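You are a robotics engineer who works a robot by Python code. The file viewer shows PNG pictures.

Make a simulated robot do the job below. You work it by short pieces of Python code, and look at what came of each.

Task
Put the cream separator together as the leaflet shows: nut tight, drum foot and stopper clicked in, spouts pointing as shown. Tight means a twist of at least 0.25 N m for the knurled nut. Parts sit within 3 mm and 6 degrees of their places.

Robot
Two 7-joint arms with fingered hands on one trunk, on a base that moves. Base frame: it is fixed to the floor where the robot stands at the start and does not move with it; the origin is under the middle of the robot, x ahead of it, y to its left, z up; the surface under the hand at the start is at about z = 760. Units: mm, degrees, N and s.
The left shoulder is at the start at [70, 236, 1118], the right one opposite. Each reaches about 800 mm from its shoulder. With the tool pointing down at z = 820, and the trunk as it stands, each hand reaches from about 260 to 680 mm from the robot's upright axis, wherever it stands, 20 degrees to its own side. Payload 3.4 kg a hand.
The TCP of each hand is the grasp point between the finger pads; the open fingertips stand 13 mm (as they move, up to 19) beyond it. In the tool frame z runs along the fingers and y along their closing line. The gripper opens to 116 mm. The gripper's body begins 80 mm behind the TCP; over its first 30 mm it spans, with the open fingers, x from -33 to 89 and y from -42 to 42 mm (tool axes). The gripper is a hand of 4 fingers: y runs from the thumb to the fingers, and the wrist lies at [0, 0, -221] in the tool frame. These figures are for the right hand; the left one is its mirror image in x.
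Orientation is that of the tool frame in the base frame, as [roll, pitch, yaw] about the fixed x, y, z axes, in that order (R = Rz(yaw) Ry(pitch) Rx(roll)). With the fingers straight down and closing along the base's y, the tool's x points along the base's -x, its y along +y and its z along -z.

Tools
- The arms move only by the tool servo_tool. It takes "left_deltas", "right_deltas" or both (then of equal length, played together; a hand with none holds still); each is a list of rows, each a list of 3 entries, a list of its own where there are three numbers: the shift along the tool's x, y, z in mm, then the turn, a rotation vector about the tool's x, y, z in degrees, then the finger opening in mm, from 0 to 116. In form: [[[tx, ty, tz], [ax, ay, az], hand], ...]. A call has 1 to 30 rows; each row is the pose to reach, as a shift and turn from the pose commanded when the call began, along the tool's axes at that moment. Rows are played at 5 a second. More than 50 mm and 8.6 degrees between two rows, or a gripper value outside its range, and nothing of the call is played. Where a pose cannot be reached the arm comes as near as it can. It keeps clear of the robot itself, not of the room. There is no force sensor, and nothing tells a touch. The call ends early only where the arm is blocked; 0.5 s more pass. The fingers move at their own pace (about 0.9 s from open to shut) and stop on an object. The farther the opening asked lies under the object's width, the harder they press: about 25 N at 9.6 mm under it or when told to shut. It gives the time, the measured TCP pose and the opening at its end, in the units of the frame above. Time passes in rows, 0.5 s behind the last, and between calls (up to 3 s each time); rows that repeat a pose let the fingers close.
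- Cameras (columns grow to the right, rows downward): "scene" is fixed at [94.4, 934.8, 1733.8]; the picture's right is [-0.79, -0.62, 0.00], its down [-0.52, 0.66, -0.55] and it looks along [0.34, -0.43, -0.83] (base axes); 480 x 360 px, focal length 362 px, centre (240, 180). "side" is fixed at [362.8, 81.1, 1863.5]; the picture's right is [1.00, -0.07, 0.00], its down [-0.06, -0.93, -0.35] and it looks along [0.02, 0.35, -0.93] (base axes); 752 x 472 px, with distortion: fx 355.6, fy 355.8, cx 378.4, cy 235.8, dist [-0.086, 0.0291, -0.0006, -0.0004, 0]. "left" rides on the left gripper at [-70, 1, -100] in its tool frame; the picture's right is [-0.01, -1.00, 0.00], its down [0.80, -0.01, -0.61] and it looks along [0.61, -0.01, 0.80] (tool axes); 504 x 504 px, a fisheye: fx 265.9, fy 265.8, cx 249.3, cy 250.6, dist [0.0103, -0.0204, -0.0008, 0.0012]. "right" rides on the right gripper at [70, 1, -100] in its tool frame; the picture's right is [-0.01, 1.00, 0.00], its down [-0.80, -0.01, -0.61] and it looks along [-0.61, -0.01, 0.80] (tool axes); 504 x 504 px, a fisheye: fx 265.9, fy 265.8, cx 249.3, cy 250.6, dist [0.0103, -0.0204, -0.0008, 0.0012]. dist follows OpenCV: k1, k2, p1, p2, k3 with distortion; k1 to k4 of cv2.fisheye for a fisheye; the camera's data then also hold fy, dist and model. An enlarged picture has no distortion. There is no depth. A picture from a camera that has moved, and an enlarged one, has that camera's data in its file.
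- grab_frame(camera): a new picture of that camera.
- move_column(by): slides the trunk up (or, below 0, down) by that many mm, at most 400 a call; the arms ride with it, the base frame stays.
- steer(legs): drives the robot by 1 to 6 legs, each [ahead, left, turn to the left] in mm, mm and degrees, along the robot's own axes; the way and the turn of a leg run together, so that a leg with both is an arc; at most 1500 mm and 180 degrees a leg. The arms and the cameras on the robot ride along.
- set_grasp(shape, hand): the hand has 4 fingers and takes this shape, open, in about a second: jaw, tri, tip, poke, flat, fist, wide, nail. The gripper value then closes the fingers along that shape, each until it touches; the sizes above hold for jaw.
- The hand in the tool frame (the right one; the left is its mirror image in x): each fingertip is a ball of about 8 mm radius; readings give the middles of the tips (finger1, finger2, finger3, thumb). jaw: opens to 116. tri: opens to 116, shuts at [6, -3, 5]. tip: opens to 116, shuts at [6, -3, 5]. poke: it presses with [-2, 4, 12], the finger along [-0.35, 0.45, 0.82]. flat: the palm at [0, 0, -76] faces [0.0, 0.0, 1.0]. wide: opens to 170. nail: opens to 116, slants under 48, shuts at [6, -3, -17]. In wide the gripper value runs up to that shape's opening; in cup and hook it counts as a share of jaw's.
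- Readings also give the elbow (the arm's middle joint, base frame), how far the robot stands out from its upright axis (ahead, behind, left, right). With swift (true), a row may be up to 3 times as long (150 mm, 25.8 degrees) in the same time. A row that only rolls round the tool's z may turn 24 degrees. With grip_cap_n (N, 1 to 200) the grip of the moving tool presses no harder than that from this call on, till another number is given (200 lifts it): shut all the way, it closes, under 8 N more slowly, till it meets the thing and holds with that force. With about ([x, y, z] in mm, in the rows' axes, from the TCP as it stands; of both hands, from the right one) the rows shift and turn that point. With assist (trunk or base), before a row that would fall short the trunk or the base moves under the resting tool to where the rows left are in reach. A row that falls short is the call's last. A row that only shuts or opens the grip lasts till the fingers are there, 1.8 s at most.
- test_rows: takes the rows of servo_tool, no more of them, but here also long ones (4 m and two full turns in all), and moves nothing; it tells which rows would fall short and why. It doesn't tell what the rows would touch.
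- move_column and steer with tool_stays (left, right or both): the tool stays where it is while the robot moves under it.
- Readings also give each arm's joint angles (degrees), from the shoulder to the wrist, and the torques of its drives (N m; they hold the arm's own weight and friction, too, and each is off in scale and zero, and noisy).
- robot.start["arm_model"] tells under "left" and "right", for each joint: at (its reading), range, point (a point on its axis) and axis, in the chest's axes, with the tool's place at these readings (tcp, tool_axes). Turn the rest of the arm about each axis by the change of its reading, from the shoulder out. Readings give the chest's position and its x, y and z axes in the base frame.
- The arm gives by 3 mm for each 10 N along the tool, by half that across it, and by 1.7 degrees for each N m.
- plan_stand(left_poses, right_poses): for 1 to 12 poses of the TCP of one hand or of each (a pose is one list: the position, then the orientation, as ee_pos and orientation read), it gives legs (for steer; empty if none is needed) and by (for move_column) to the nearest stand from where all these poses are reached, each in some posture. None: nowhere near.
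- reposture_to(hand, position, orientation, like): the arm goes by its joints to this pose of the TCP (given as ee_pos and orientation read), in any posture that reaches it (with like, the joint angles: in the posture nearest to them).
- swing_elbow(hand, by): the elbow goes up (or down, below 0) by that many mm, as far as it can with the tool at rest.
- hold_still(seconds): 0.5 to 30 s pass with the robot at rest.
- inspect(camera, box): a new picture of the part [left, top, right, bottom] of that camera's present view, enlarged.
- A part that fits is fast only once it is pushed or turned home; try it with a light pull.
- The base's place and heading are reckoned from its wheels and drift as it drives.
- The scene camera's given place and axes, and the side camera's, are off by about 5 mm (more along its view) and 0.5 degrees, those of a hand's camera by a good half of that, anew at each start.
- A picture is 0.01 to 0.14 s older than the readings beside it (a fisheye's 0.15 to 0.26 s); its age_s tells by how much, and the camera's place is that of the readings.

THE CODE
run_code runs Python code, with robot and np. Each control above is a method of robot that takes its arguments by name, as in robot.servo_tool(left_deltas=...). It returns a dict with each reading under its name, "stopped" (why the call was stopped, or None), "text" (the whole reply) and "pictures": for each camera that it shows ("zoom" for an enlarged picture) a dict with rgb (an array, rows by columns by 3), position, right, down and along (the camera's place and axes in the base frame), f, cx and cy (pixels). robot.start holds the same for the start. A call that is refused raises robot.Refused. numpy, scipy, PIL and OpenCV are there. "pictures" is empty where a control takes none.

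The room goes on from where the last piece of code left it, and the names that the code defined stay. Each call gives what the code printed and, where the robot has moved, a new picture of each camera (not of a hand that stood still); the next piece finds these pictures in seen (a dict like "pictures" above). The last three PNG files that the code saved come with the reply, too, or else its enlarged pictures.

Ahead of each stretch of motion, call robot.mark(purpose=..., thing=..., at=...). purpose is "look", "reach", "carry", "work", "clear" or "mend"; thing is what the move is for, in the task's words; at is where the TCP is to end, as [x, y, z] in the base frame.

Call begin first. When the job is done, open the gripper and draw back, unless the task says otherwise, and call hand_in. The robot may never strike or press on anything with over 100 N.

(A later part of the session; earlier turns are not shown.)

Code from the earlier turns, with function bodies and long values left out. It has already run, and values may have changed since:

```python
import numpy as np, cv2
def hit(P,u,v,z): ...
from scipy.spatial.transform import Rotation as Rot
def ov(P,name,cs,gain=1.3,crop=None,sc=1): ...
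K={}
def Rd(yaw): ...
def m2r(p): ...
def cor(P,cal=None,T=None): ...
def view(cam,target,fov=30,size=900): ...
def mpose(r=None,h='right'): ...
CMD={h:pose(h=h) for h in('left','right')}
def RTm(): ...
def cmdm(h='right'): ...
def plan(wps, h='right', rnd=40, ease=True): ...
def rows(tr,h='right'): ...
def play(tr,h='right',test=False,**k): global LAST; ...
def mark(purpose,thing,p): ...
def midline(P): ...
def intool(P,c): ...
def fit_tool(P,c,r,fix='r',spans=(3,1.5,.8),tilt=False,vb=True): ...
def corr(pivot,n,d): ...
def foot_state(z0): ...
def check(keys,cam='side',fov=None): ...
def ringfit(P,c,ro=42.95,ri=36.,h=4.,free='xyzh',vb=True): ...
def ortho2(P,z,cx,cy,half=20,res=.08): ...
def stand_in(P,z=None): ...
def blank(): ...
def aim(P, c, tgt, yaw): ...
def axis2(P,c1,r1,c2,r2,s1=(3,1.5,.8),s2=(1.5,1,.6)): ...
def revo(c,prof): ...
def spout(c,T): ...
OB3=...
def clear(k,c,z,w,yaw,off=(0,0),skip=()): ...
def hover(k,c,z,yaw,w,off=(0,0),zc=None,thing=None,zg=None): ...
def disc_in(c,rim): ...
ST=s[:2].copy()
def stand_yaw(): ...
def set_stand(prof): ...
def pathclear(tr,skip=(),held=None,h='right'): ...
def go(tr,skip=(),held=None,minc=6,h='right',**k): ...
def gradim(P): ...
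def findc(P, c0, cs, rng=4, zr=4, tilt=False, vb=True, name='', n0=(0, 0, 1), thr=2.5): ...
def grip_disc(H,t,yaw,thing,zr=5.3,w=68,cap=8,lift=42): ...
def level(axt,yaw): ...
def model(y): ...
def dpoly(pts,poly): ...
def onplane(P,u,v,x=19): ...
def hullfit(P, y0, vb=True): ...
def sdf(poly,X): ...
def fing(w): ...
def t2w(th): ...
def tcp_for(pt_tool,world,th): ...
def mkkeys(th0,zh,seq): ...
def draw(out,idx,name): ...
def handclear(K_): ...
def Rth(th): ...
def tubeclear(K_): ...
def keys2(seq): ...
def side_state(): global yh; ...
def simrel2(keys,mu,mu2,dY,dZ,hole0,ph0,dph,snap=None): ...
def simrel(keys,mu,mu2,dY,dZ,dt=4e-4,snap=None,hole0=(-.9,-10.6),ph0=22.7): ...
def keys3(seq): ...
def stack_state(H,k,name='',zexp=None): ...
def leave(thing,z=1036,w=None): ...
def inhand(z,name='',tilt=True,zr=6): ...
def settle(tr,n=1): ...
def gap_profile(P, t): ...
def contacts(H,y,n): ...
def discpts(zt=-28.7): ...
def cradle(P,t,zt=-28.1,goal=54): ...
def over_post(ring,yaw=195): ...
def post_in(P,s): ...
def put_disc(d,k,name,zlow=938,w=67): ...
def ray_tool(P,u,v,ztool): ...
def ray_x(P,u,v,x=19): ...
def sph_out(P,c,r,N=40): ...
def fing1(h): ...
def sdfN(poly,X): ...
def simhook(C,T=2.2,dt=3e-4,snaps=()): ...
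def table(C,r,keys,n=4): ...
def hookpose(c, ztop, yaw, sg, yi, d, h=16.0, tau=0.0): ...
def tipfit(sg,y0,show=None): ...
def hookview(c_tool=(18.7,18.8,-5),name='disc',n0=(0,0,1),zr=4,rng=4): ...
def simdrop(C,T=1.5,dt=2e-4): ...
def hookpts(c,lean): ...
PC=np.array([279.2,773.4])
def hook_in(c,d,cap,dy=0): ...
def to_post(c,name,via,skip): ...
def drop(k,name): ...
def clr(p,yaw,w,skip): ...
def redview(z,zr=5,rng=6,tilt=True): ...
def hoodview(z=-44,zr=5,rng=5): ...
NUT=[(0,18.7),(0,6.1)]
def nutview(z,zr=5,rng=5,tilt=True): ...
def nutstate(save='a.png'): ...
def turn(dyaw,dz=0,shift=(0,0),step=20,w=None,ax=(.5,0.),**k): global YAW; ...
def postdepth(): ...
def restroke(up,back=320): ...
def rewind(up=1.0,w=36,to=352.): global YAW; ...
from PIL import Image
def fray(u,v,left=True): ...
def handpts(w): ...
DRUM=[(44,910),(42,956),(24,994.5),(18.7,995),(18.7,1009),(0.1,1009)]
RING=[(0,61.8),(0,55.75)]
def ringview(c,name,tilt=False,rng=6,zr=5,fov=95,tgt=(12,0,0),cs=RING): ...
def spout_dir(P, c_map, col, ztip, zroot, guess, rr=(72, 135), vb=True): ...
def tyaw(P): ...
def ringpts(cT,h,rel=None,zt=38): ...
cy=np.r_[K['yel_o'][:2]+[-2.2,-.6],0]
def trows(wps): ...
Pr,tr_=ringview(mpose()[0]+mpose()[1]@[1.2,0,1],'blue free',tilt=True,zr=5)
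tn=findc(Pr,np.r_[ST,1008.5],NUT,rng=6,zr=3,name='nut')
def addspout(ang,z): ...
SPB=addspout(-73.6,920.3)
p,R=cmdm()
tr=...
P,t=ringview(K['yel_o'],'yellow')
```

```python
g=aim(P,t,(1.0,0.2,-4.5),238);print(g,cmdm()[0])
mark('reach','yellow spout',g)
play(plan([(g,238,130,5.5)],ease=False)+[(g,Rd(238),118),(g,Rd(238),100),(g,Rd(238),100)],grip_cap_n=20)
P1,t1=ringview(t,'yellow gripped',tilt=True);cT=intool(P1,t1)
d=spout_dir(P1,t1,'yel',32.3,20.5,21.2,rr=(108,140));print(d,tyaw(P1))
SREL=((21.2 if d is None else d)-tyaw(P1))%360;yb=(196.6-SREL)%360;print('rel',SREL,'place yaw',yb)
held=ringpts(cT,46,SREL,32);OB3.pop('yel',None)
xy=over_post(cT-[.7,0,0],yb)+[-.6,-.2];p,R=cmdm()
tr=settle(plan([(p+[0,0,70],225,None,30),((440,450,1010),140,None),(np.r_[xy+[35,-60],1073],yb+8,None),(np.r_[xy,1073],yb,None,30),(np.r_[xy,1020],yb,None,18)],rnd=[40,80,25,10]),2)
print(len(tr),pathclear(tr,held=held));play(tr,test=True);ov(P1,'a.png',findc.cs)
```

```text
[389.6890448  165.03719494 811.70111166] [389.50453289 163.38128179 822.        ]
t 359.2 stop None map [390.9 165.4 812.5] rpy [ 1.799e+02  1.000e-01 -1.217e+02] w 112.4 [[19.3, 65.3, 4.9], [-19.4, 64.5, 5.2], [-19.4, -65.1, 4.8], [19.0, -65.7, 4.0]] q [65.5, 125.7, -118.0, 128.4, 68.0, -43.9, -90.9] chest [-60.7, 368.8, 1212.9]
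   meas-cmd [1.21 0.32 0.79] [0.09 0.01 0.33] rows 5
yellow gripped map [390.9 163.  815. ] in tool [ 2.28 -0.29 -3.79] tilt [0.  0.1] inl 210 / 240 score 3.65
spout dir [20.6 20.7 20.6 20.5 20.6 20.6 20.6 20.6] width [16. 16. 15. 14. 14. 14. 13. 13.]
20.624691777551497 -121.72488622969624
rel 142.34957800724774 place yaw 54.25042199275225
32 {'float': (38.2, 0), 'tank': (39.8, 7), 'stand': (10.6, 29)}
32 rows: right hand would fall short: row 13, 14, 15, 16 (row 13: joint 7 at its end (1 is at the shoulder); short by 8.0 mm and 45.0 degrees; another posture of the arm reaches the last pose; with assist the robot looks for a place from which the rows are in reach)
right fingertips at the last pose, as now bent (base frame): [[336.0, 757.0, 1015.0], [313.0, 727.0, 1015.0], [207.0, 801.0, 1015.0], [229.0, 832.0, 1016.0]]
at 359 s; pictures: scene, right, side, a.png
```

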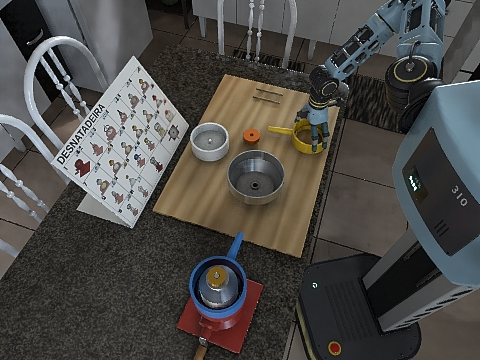

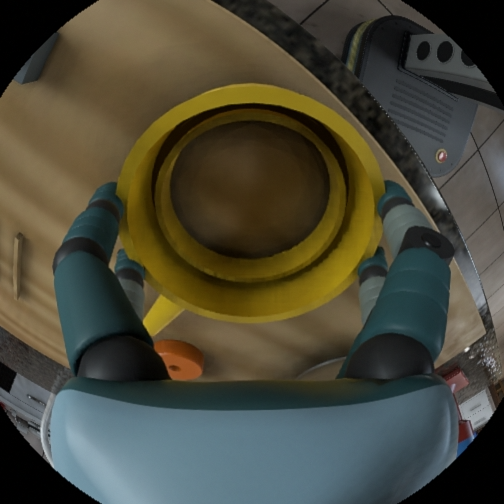

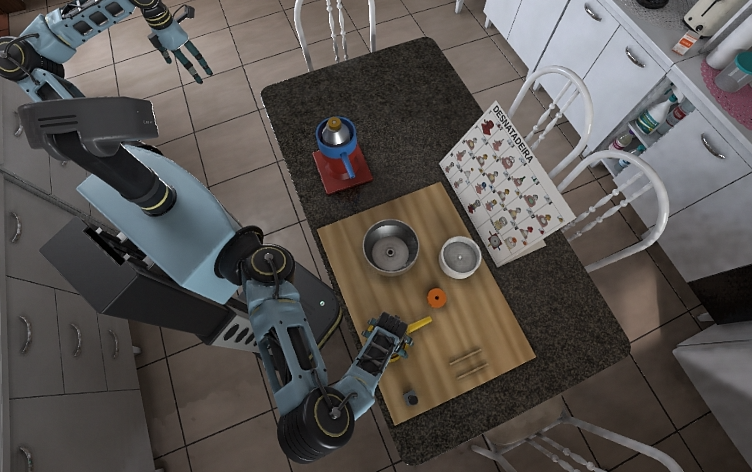

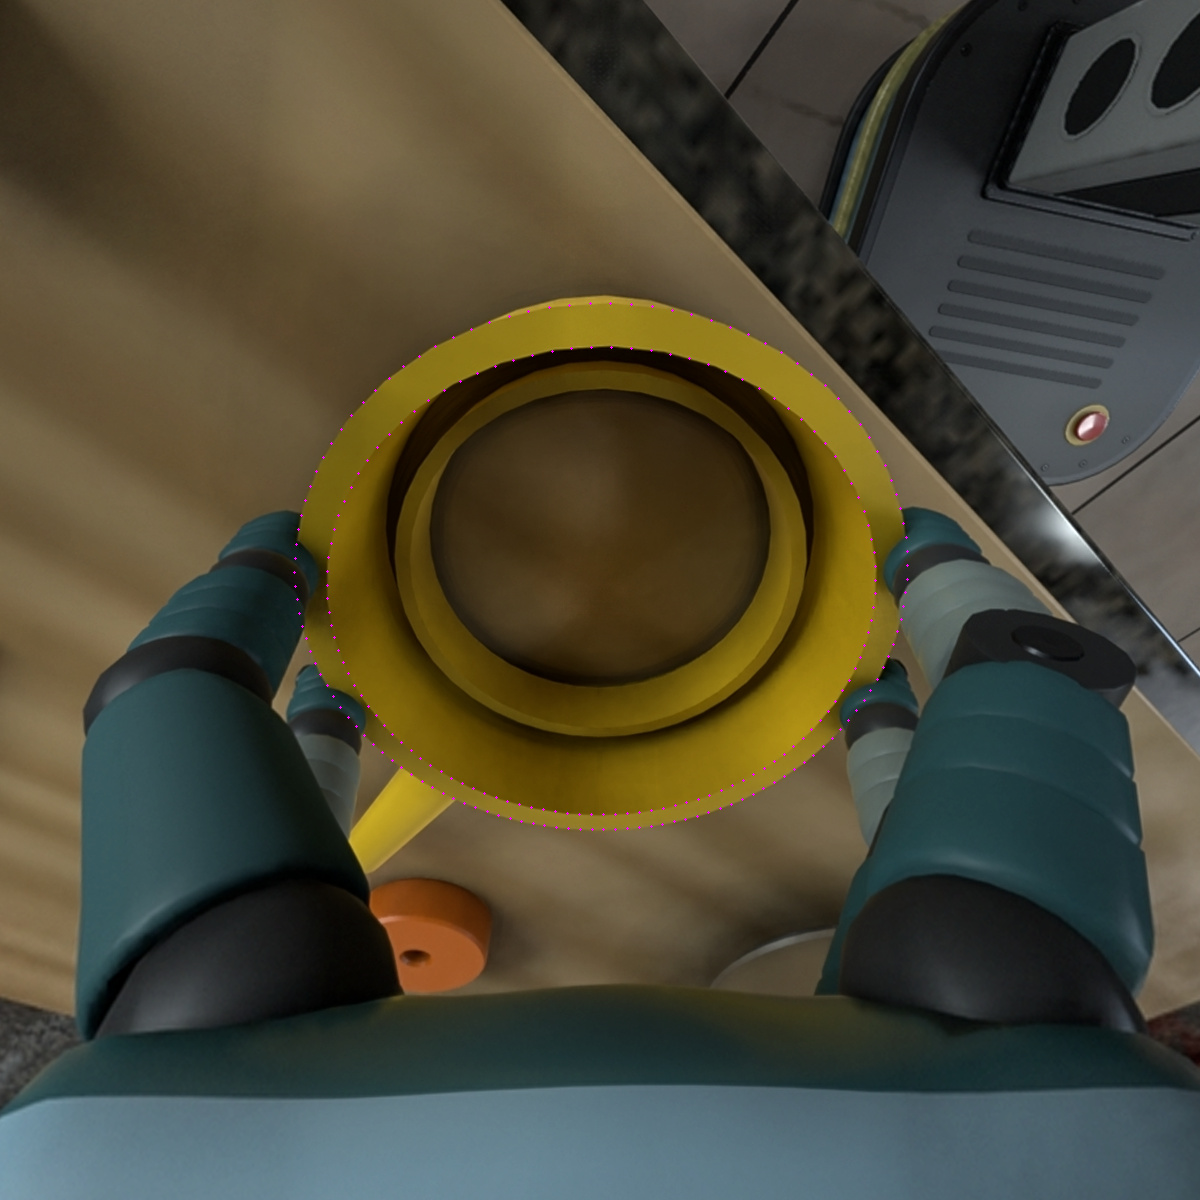

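```python
def rows(tr,h='right'):
    p0,R0=CMD[h];out=[];prev=np.zeros(3)
    for p,R,g in tr:
        v=Rot.from_matrix(R0.T@RTm().T@R).as_rotvec(degrees=True);n=np.linalg.norm(v)
        if n>1e-6:
            alt=v*(n-360)/n
            if np.linalg.norm(alt-prev)<np.linalg.norm(v-prev): v=alt
        prev=v;out.append([(R0.T@(m2r(p)-p0)).round(3).tolist(),v.round(3).tolist(),round(float(g),2)])
    return out
tr=settle(plan([(p+[0,0,70],220,None,30),((440,450,1010),140,None),(np.r_[xy+[35,-60],1073],yb+20,None),(np.r_[xy,1073],yb+7,None,36),(np.r_[xy,1020],yb,None,20)],rnd=[40,80,25,10]),2)
print(len(tr))
mark('carry','yellow spout',np.r_[xy,997]);go(tr,held=held)
Pr,tr_=ringview(mpose()[0]+mpose()[1]@cT,'yellow held',tilt=True,zr=6);csr=list(findc.cs)
tn=findc(Pr,np.r_[ST,1008.5],NUT,rng=6,zr=3,name='nut');csr+=findc.cs
print('ring - nut',(tr_[:3]-tn[:3]).round(2));print(spout_dir(Pr,tr_,'yel',32.3,20.5,196.4,rr=(108,140)));ov(Pr,'a.png',csr)
```

```text
29
clearance {'tank': (39.8, 6), 'stand': (10.6, 26)}
t 366.6 stop None map [ 278.2  771.6 1019.7] rpy [-1.798e+02  1.000e-01  5.450e+01] w 112.3 [[19.3, 63.8, 4.8], [-19.4, 64.5, 5.2], [-19.2, -63.3, 5.6], [19.0, -65.7, 4.0]] q [89.6, 5.4, -83.8, 64.4, 87.1, -95.2, 143.4] chest [-60.5, 372.1, 1215.8]
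   meas-cmd [ 0.33 -0.17 -0.27] [-0.01  0.2   0.28] rows 29
yellow held map [ 278.1  773.2 1022.5] in tool [ 2.14  0.02 -2.7 ] tilt [ 0.  -0.3] inl 191 / 240 score 3.69
nut map [ 279.   774.1 1008.8] in tool [ 3.46  0.17 10.89] tilt [0. 0.] inl 131 / 240 score 3.92
ring - nut [-0.84 -0.94 13.6 ]
spout dir [199.2 199.2 199.1 199.  199.  199.  198.9 198.8] width [11. 10. 10. 10. 10. 10. 10.  9.]
198.99741835237137
at 367 s; pictures: scene, right, side, a.png
```

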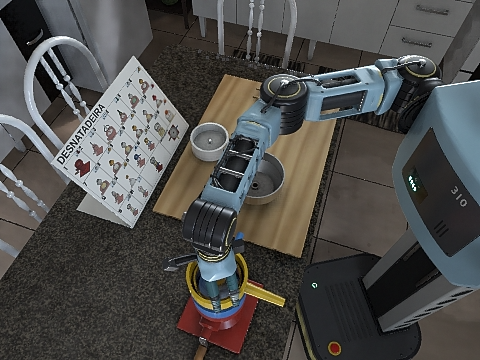

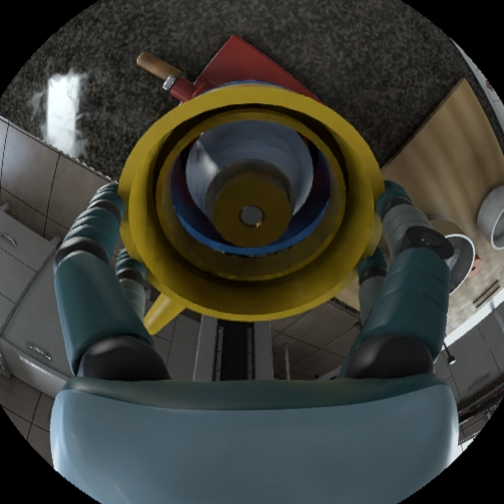

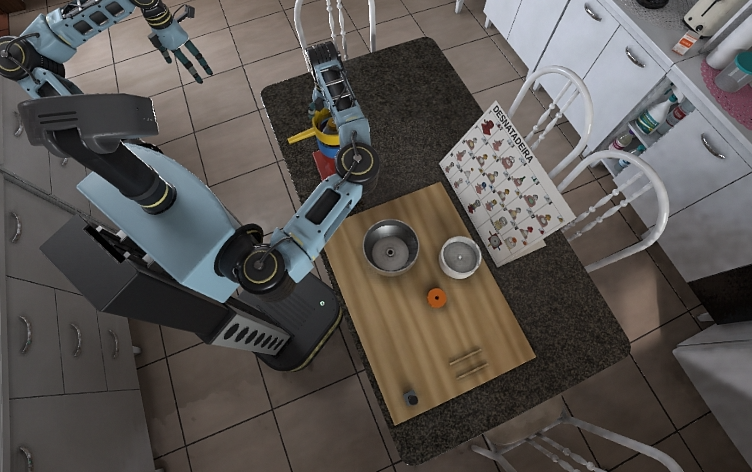

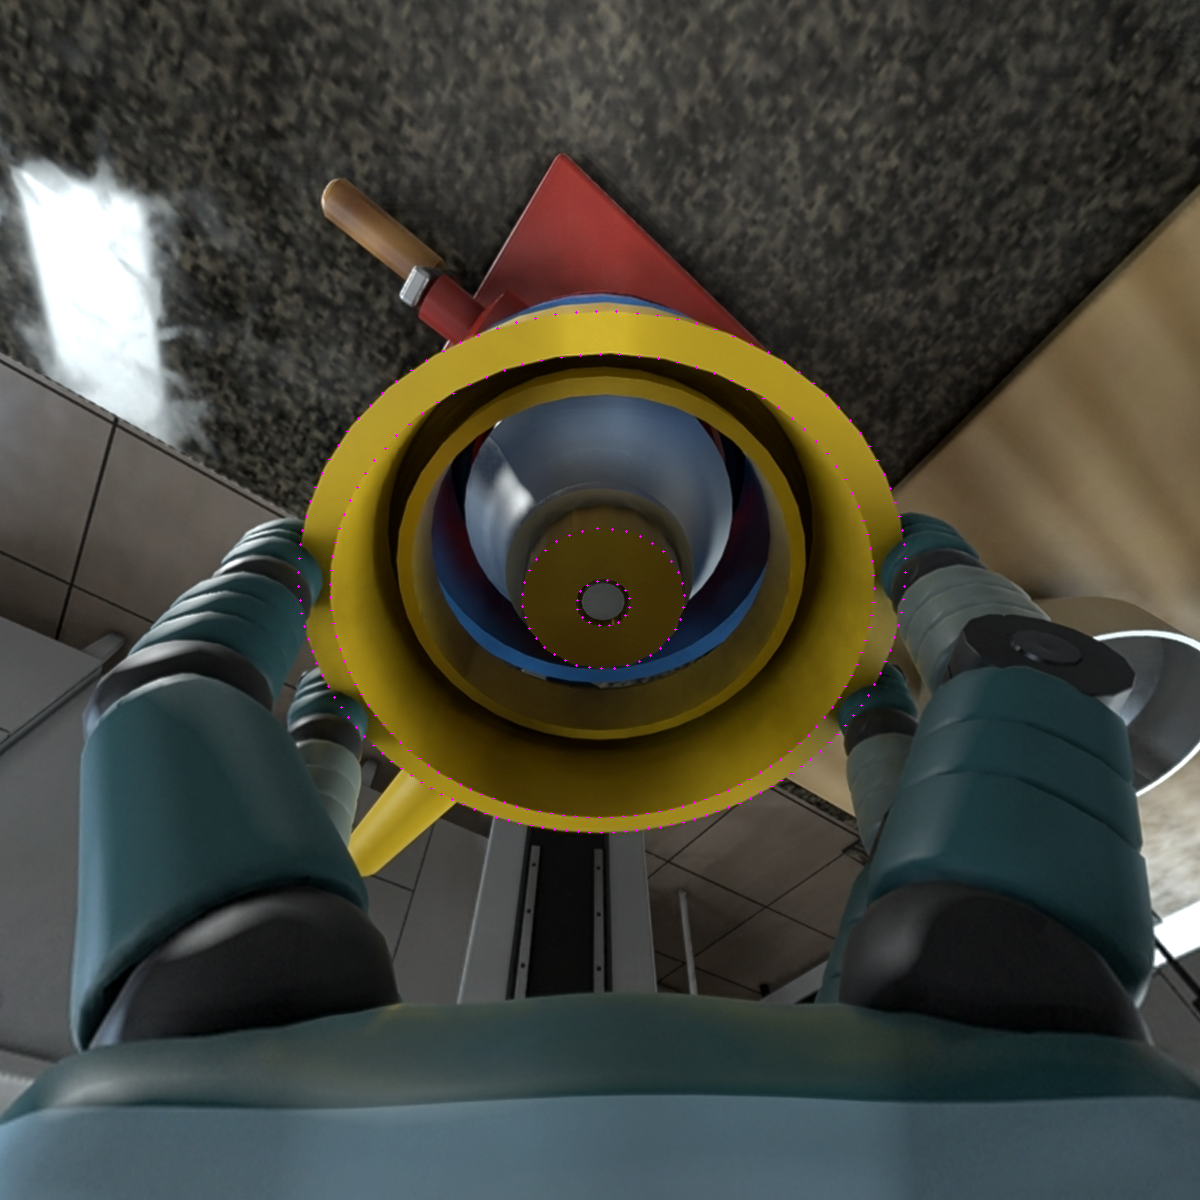

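```python
Pc=view('scene',np.r_[ST+[-50,-15],990],20,1000);c=findc(Pc,tr_[:3],RING,rng=5,zr=4,name='yellow (scene)')
im=ov(Pc,None,findc.cs+[np.r_[c[:2]+r*np.array([np.cos(np.radians(196.4)),np.sin(np.radians(196.4))]),c[2]-20.5-11.8*(r-62)/80] for r in range(62,150,8)])
ds=spout_dir(Pc,c,'yel',32.3,20.5,196.4,rr=(72,140));print(ds)
Image.fromarray(im).save('b.png')
p,R=cmdm();g=p+[.4,.6,-24.6];yy=yb+(np.clip(196.6-ds,-1.5,1.5) if ds else 0);print(yy)
mark('carry','yellow spout',g)
play(settle(plan([(g+[0,0,11],yy,None,7),(g,None,None,4)],rnd=2),2))
Pr,tr_=ringview(mpose()[0]+mpose()[1]@[2,0,-2.7],'yellow held',tilt=True,zr=6);csr=list(findc.cs)
tn=findc(Pr,np.r_[ST,1008.5],NUT,rng=6,zr=3,name='nut');csr+=findc.cs
print('ring - nut',(tr_[:3]-tn[:3]).round(2));ov(Pr,'a.png',csr)
```

```text
yellow (scene) map [ 280.1  771.6 1021.3] in tool  tilt [0. 0.] inl 138 / 240 score 3.45
spout not seen
None
54.25042199275225
t 368.9 stop None map [278.  772.3 997.5] rpy [-1.799e+02  1.000e-01  5.450e+01] w 112.3 [[19.3, 63.8, 4.8], [-19.4, 64.5, 5.2], [-19.2, -63.3, 5.6], [19.0, -65.7, 4.0]] q [87.2, 5.3, -84.8, 64.2, 85.4, -93.3, 143.2] chest [-61.0, 371.9, 1215.9]
   meas-cmd [-0.26 -0.09  2.13] [-0.07  0.12  0.28] rows 8
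yellow held map [278.2 775.1 998.6] in tool [ 2.13  0.01 -2.82] tilt [ 0.  -0.1] inl 190 / 240 score 3.68
nut map [ 278.9  775.6 1008.5] in tool [  2.93   0.2  -12.64] tilt [0. 0.] inl 123 / 240 score 3.54
ring - nut [-0.65 -0.58 -9.82]
at 369 s; pictures: scene, right, side, b.png, a.png
```

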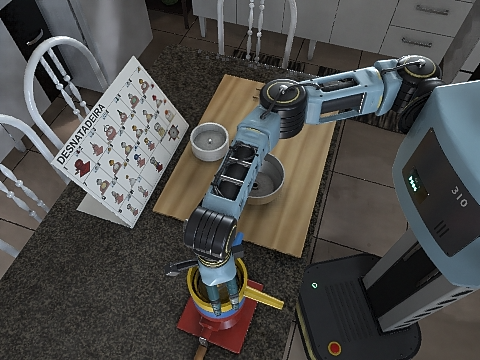

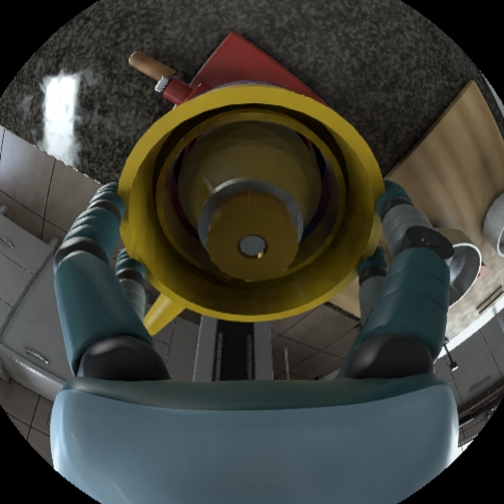

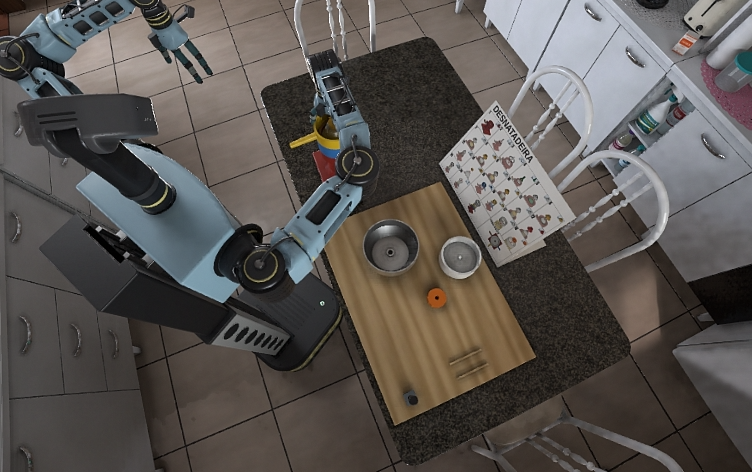

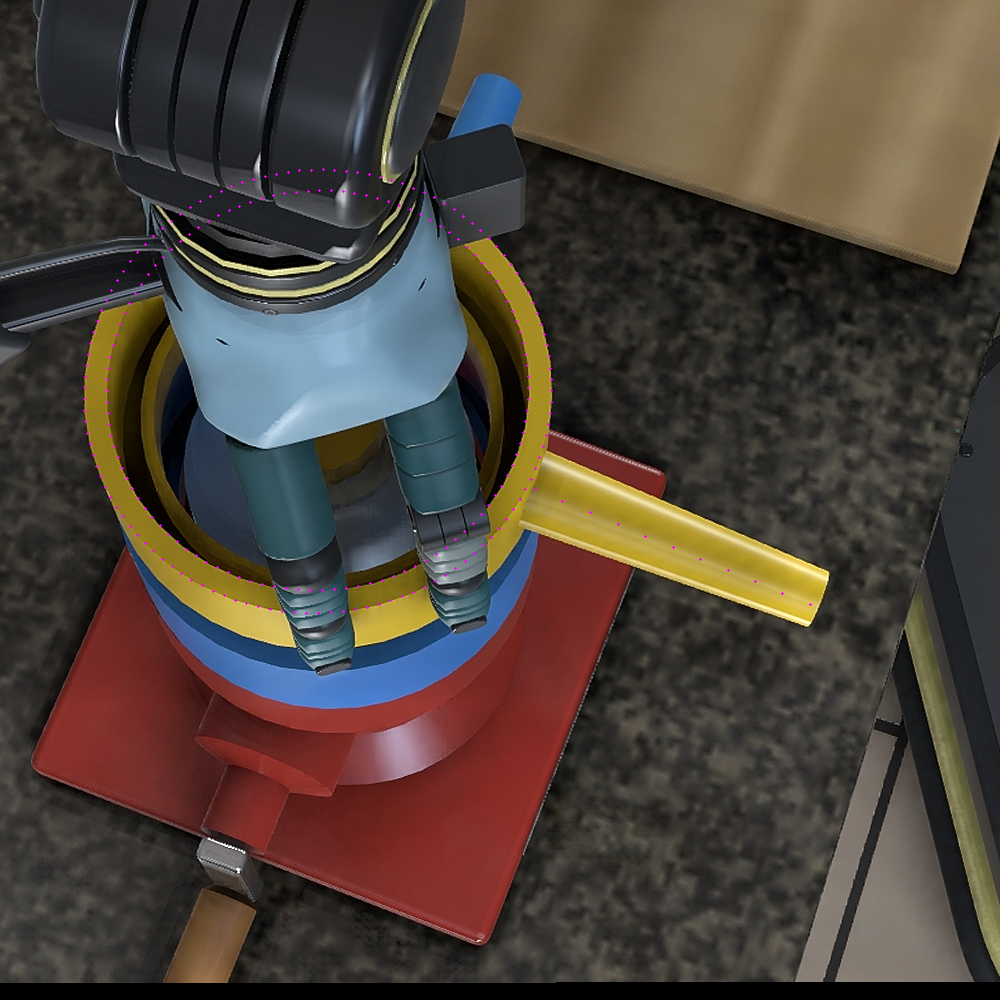

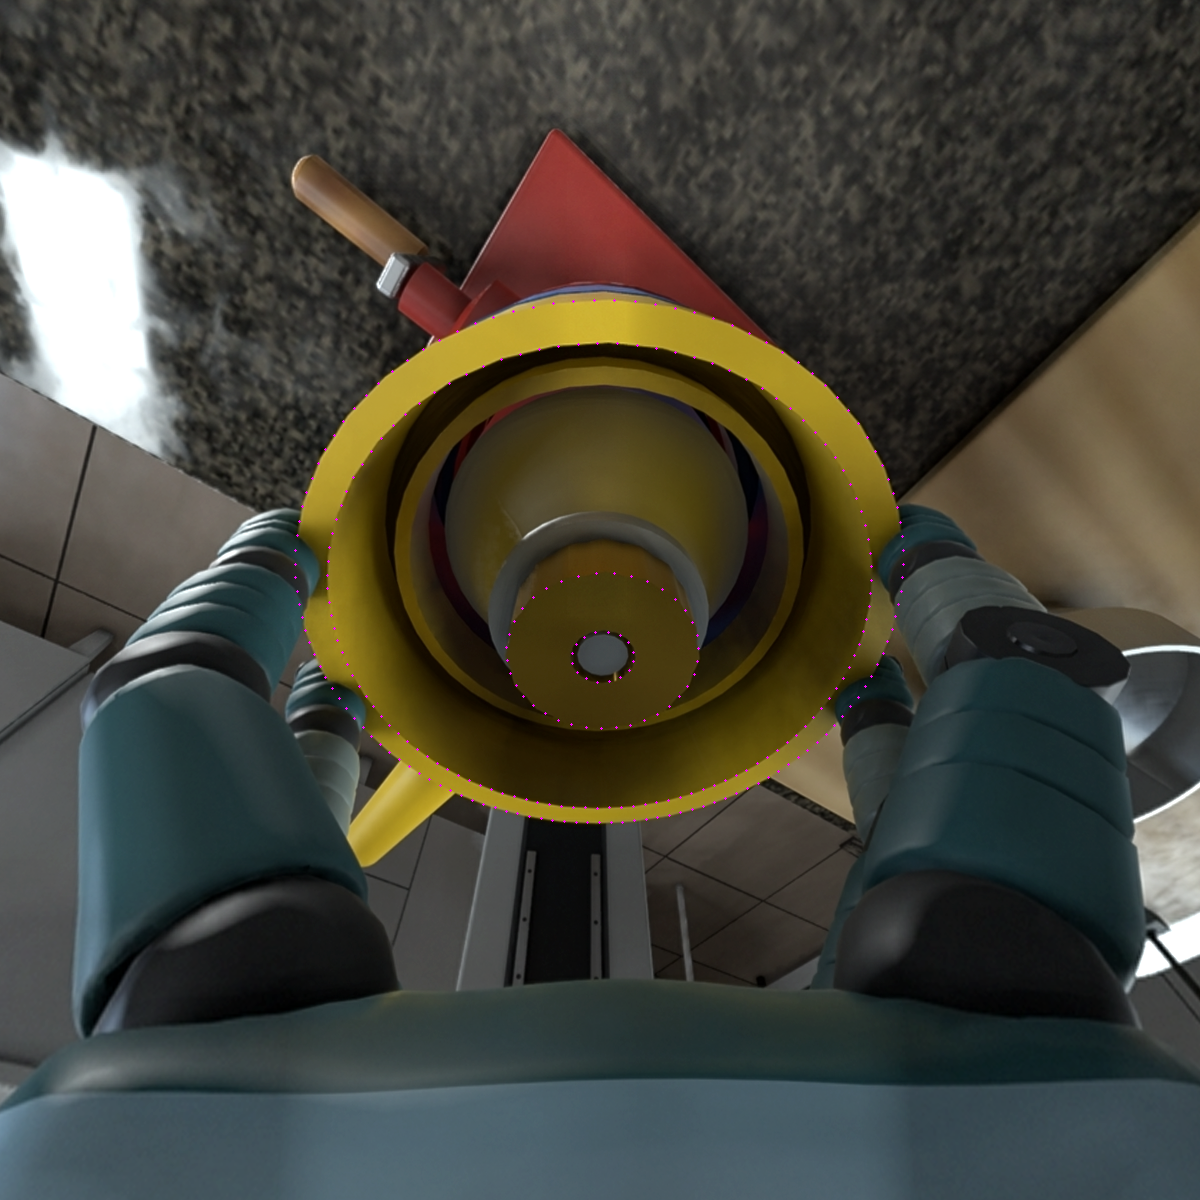

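```python
Qs=cor(view('side',(700,500,800),30,300));Bs=robot.grab_frame(camera='side')['pictures']['side']
print([np.round(hit(Bs,*q,760)) for q in((499,266),(439,164),(545,245))])
p,R=cmdm();mark('clear','yellow spout',p+[0,0,50])
play([(p+[0,0,.5],R,126),(p+[0,0,2],R,140)])
Pr,tr_=ringview(mpose()[0]+mpose()[1]@[2,0,-2],'yellow free',tilt=True,zr=5)
tn=findc(Pr,np.r_[ST,1008.5],NUT,rng=6,zr=3,name='nut');print('ring - nut',(tr_[:3]-tn[:3]).round(2))
SPY=addspout(196.4,966.3)
def stack(prof): set_stand(prof);OB3['stand']=np.vstack([OB3['stand'],SPB,SPY])
stack([(62,930),(62,998.7),(24,994.5),(18.7,995),(18.7,1009),(0.1,1009)])
cc=np.r_[K['ch_o'][:2]+[-2.2,-.6],0];p,R=cmdm()
tr=settle(plan([(p+[0,0,45],None,140,25),((400,640,1040),80,140),(cc+[-15,15,890],125,140),(cc+[0,0,868],130,140,30),(cc+[0,0,832],130,140,20)],rnd=[25,80,25,15]),2)
print(len(tr),pathclear(tr));play(tr,test=True);ov(Pr,'a.png',findc.cs)
```

```text
[array([775., 367., 760.]), array([629., 761., 760.]), array([946., 428., 760.])]
t 370.3 stop None map [278.2 772.3 997.7] rpy [-1.798e+02  1.000e-01  5.450e+01] w 141.3 [[18.3, 78.6, -3.1], [-19.6, 78.2, -2.2], [-19.5, -76.9, -3.5], [19.3, -77.7, -2.5]] q [87.2, 5.4, -84.7, 64.3, 85.5, -93.2, 143.2] chest [-60.6, 371.9, 1215.8]
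   meas-cmd [-0.06 -0.09  0.33] [-0.01  0.2   0.28] rows 2
yellow free map [279.1 772.6 998.8] in tool [ 2.16 -0.27 -3.64] tilt [ 0.1 -0. ] inl 209 / 240 score 3.79
nut map [ 279.7  773.2 1008.7] in tool [  2.87  -0.14 -13.54] tilt [0. 0.] inl 112 / 240 score 3.57
ring - nut [-0.56 -0.53 -9.9 ]
20 {'stand': (9.6, 0), 'ch': (11.8, 19)}
20 rows: every row is in reach
right fingertips at the last pose, as now bent (base frame): [[679.0, 470.0, 834.0], [704.0, 441.0, 833.0], [586.0, 340.0, 834.0], [561.0, 368.0, 834.0]]
at 370 s; pictures: scene, right, side, a.png
```

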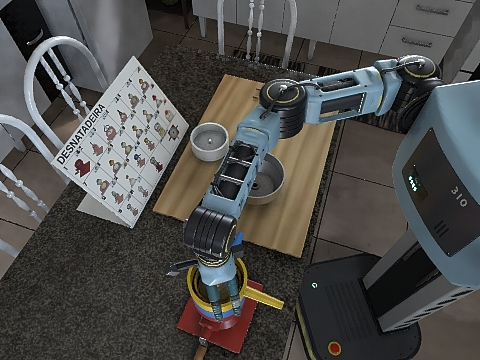

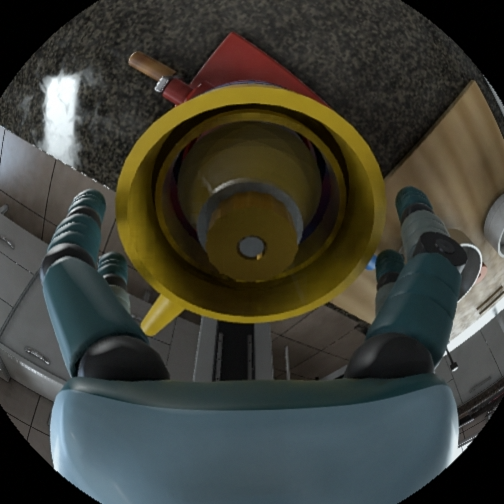

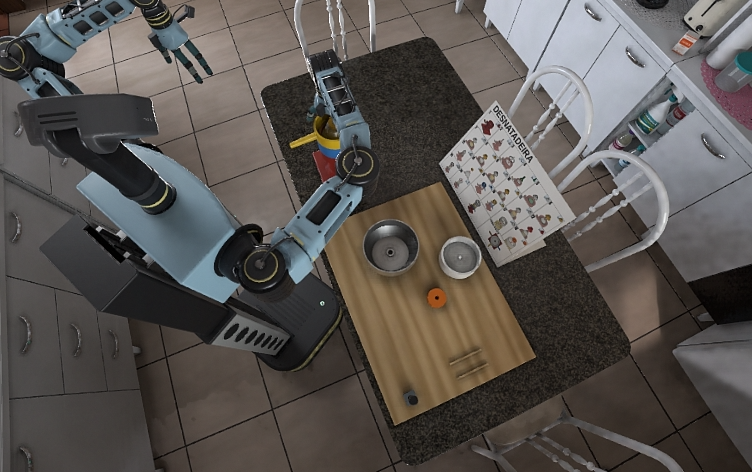

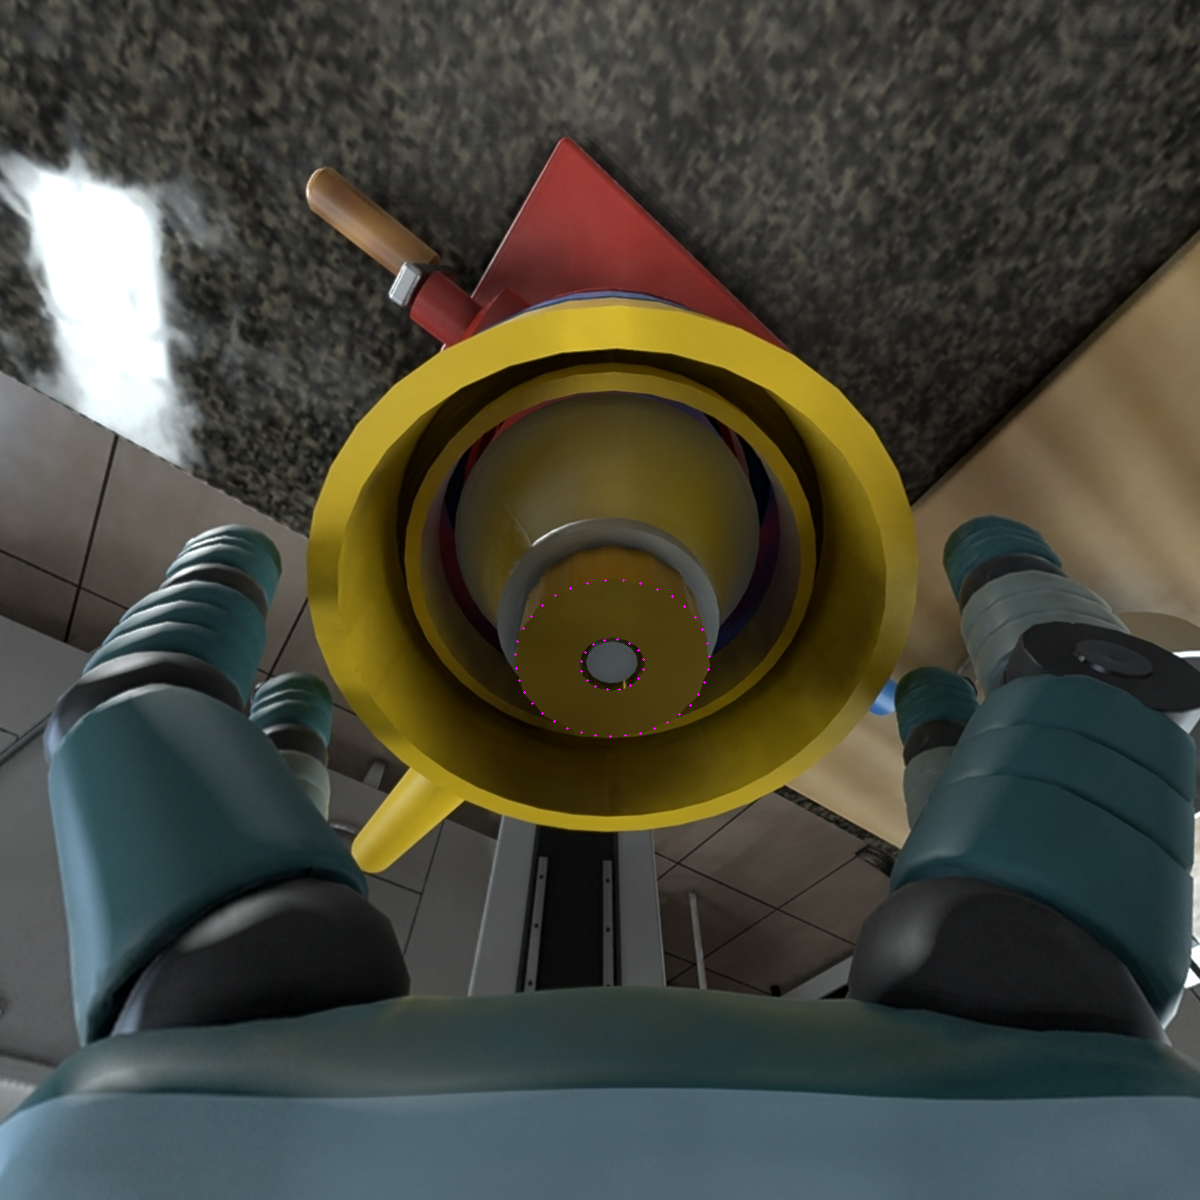

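```python
mark('reach','white float chamber',cc+[0,0,822]);go(tr,minc=5)
P,t=ringview(K['ch_o'],'chamber');ov(P,'a.png',findc.cs)
Pa=view('side',np.r_[ST+[-20,-40],960],19,900);Pb=view('scene',np.r_[ST+[-20,-30],950],23,900)
ya=findc(Pa,np.r_[ST,998.5],RING,rng=4,zr=3,name='yellow side');yb_=findc(Pb,np.r_[ST,998.5],RING,rng=4,zr=3,name='yellow scene')
def spline(ang,z0,z1): return [np.r_[ST+r*np.array([np.cos(np.radians(ang)),np.sin(np.radians(ang))]),z0+(z1-z0)*(r-62)/80] for r in range(62,150,8)]
L_=spline(196.4,978,966.3)+spline(-73.6,932,920.3)
Image.fromarray(np.hstack([ov(Pa,None,L_),ov(Pb,None,L_)])).save('b.png')
```

```text
clearance {'stand': (9.6, 0), 'ch': (11.8, 19)}
t 375.2 stop None map [635.3 393.2 832.2] rpy [179.9  -0.  129.9] w 139.4 [[18.3, 78.6, -3.1], [-19.1, 77.2, -3.3], [-18.9, -77.8, -2.6], [18.8, -78.0, -2.0]] q [65.7, 67.3, -86.4, 67.6, 88.6, -69.0, 9.5] chest [-59.4, 370.0, 1214.6]
   meas-cmd [0.44 0.15 0.19] [ 0.09 -0.03 -0.07] rows 20
chamber map [635.7 394.7 824.7] in tool [0.72 1.47 5.13] tilt [0. 0.] inl 214 / 240 score 3.71
yellow side map [280.  773.2 996.7] in tool  tilt [0. 0.] inl 200 / 240 score 3.74
yellow scene map [280.3 772.3 998.1] in tool  tilt [0. 0.] inl 225 / 240 score 3.91
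at 375 s; pictures: scene, right, side, a.png, b.png
```

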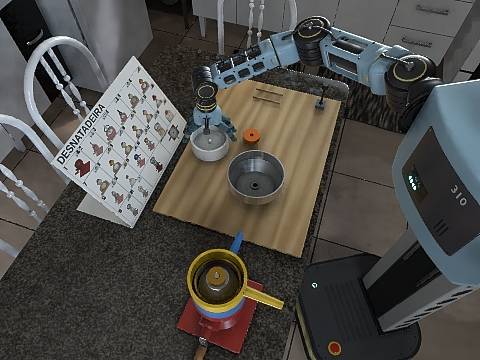

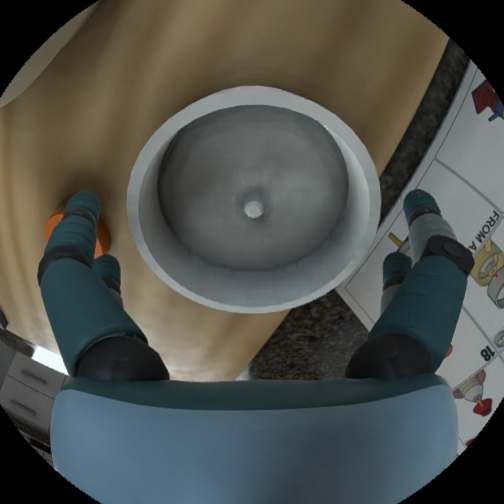

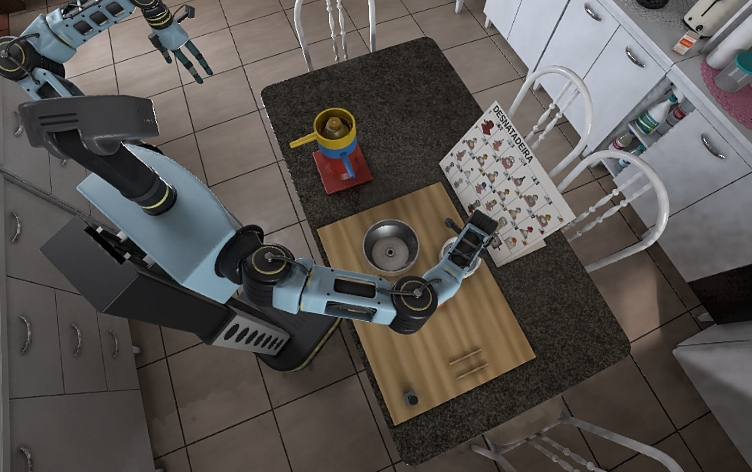

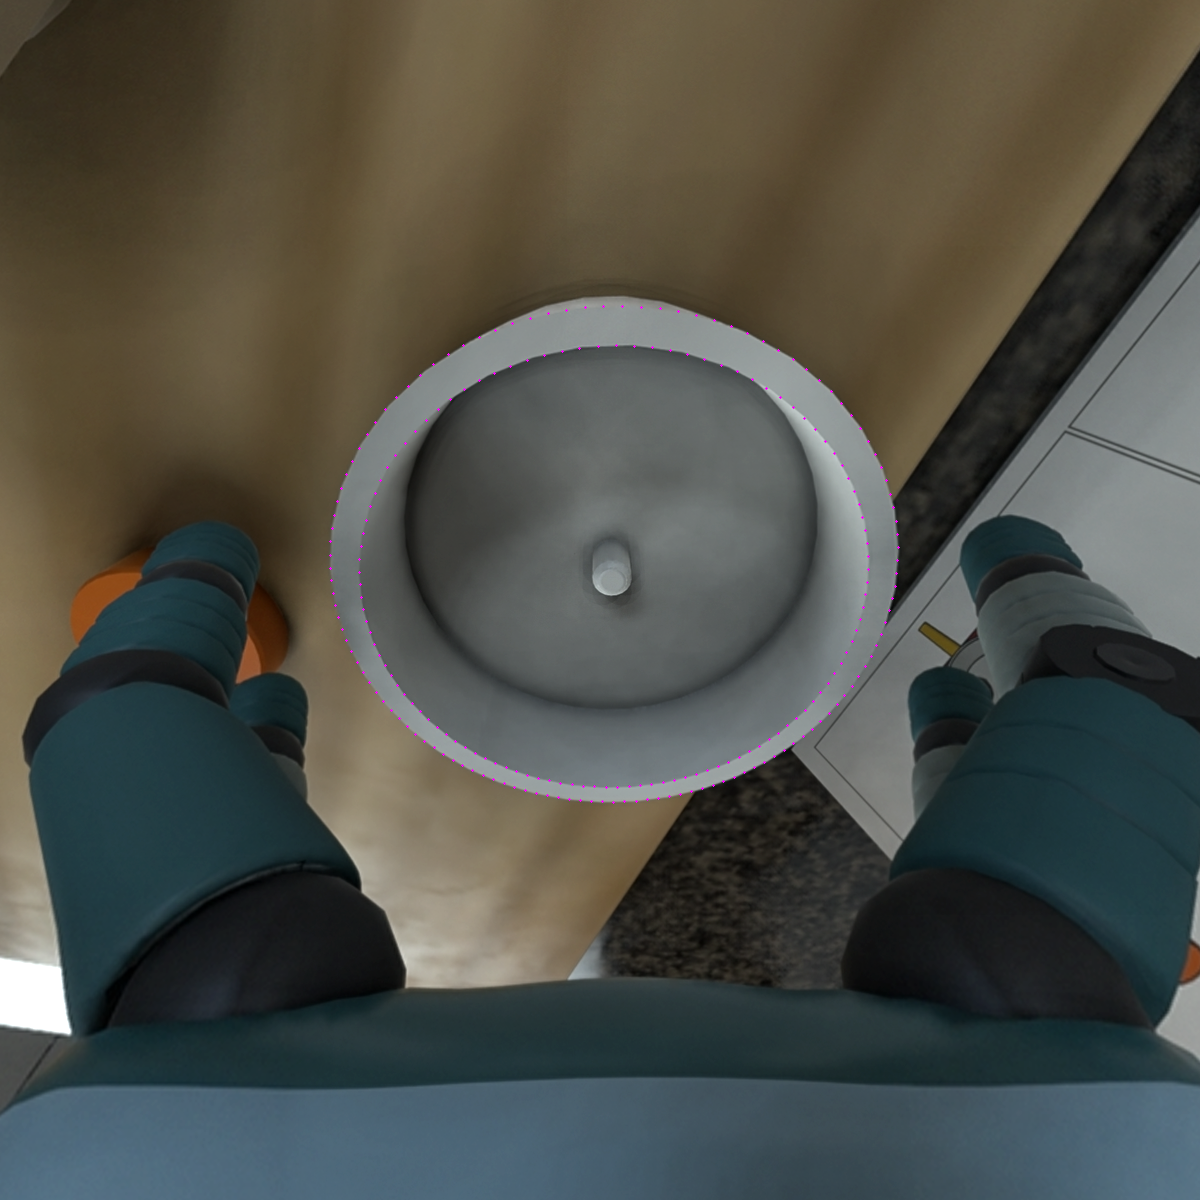

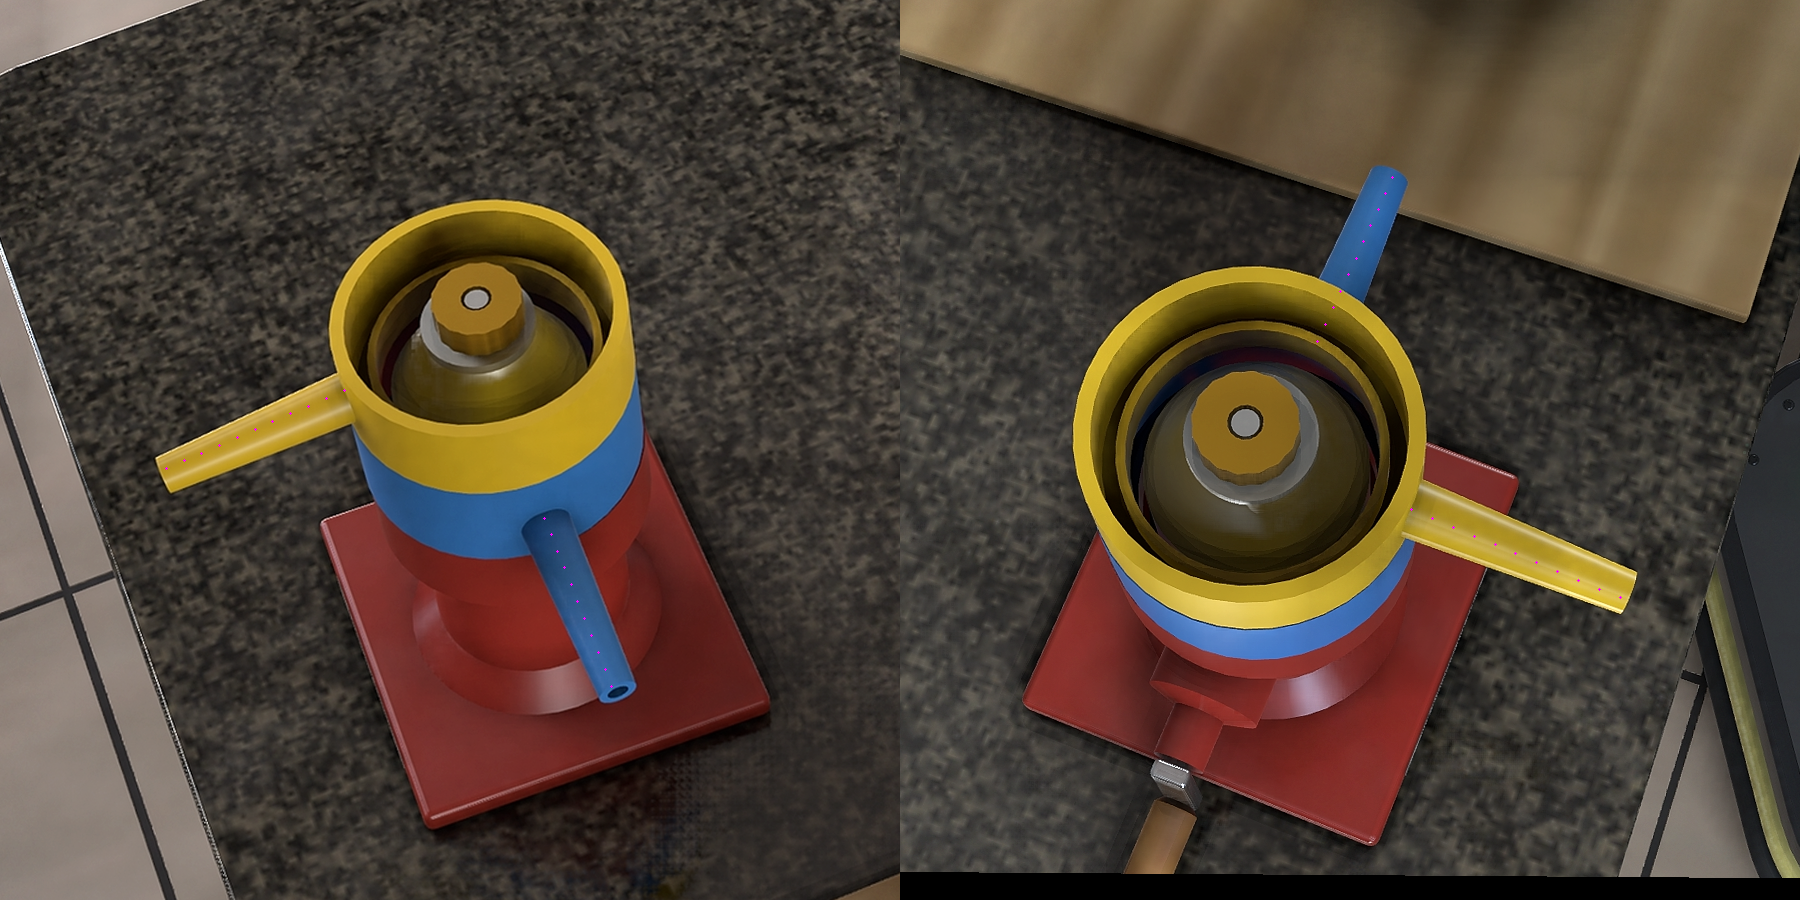

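```python
fl=findc(P,t[:3]-[0,0,32],[(0,55.75)],rng=1,zr=8,name='floor edge')
g=aim(P,t,(1.2,0.1,-4.5),130);print(g,cmdm()[0])
mark('reach','white float chamber',g)
play(plan([(g,130,130,5.5)],ease=False)+[(g,Rd(130),118),(g,Rd(130),100),(g,Rd(130),100)],grip_cap_n=20)
P1,t1=ringview(t,'chamber gripped',tilt=True);cT=intool(P1,t1)
held=ringpts(cT,56);OB3.pop('ch',None)
yb=150;xy=over_post(cT-[.3,0,0],yb)+[-.5,-.3];p,R=cmdm()
tr=settle(plan([(p+[-5,0,70],None,None,30),((430,580,1060),145,None),(np.r_[xy+[35,-45],1080],yb,None),(np.r_[xy,1080],yb,None,25),(np.r_[xy,1060],yb,None,10)],rnd=[40,80,25,8]),2)
print(len(tr))
mark('carry','white float chamber',np.r_[xy,1045]);go(tr,held=held,minc=4)
Pr,tr_=ringview(mpose()[0]+mpose()[1]@cT,'chamber held',tilt=True,zr=6);csr=list(findc.cs)
Pa=view('side',np.r_[ST,1020],12,900);Pb=view('scene',np.r_[ST,1020],15,900)
ca=findc(Pa,tr_[:3]+[1,0,-1],RING,rng=4,zr=3,name='chamber side');A=ov(Pa,None,findc.cs);cb_=findc(Pb,tr_[:3]+[1,-1,0],RING,rng=4,zr=3,name='chamber scene');B=ov(Pb,None,findc.cs)
ov(Pr,'a.png',csr);Image.fromarray(np.hstack([A,B])).save('b.png')
```

```text
floor edge map [638.3 392.2 785.7] in tool [-2.91  1.9  44.15] tilt [0. 0.] inl 33 / 120 score 3.11
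[636.17974431 393.52435888 822.36848877] [634.82557196 393.00564841 832.        ]
t 377.1 stop None map [636.2 394.3 821.5] rpy [-179.9    0.2  129.8] w 111.2 [[18.7, 65.1, 4.0], [-18.7, 64.6, 4.1], [-18.3, -65.8, 4.2], [19.0, -64.2, 3.5]] q [64.7, 66.1, -86.4, 65.8, 88.7, -68.0, 8.9] chest [-59.7, 370.0, 1214.6]
   meas-cmd [ 0.    0.82 -0.88] [-0.19 -0.01 -0.17] rows 5
chamber gripped map [634.7 392.8 825. ] in tool [-0.24 -0.24 -3.84] tilt [0.  0.1] inl 193 / 240 score 3.53
22
clearance {'tank': (33.3, 4), 'stand': (9.6, 19)}
t 383.1 stop None map [ 278.5  772.6 1059.7] rpy [-179.9   -0.2  149.9] w 111.8 [[18.7, 65.1, 4.0], [-19.9, 63.1, 4.8], [-18.3, -65.8, 4.2], [18.4, -64.4, 4.0]] q [94.1, 4.6, -82.3, 62.4, 90.0, -98.7, 47.1] chest [-58.7, 373.3, 1212.4]
   meas-cmd [ 0.18 -0.97 -0.27] [-0.04  0.2  -0.07] rows 22
chamber held map [ 279.3  771.  1061.1] in tool [-0.25  0.06 -2.71] tilt [ 0.8 -0.6] inl 175 / 240 score 3.20
chamber side map [ 278.7  764.3 1068.2] in tool  tilt [0. 0.] inl 19 / 240 score 2.11
chamber scene map [ 280.9  771.2 1062.2] in tool  tilt [0. 0.] inl 95 / 240 score 2.84
at 383 s; pictures: scene, right, side, a.png, b.png
```

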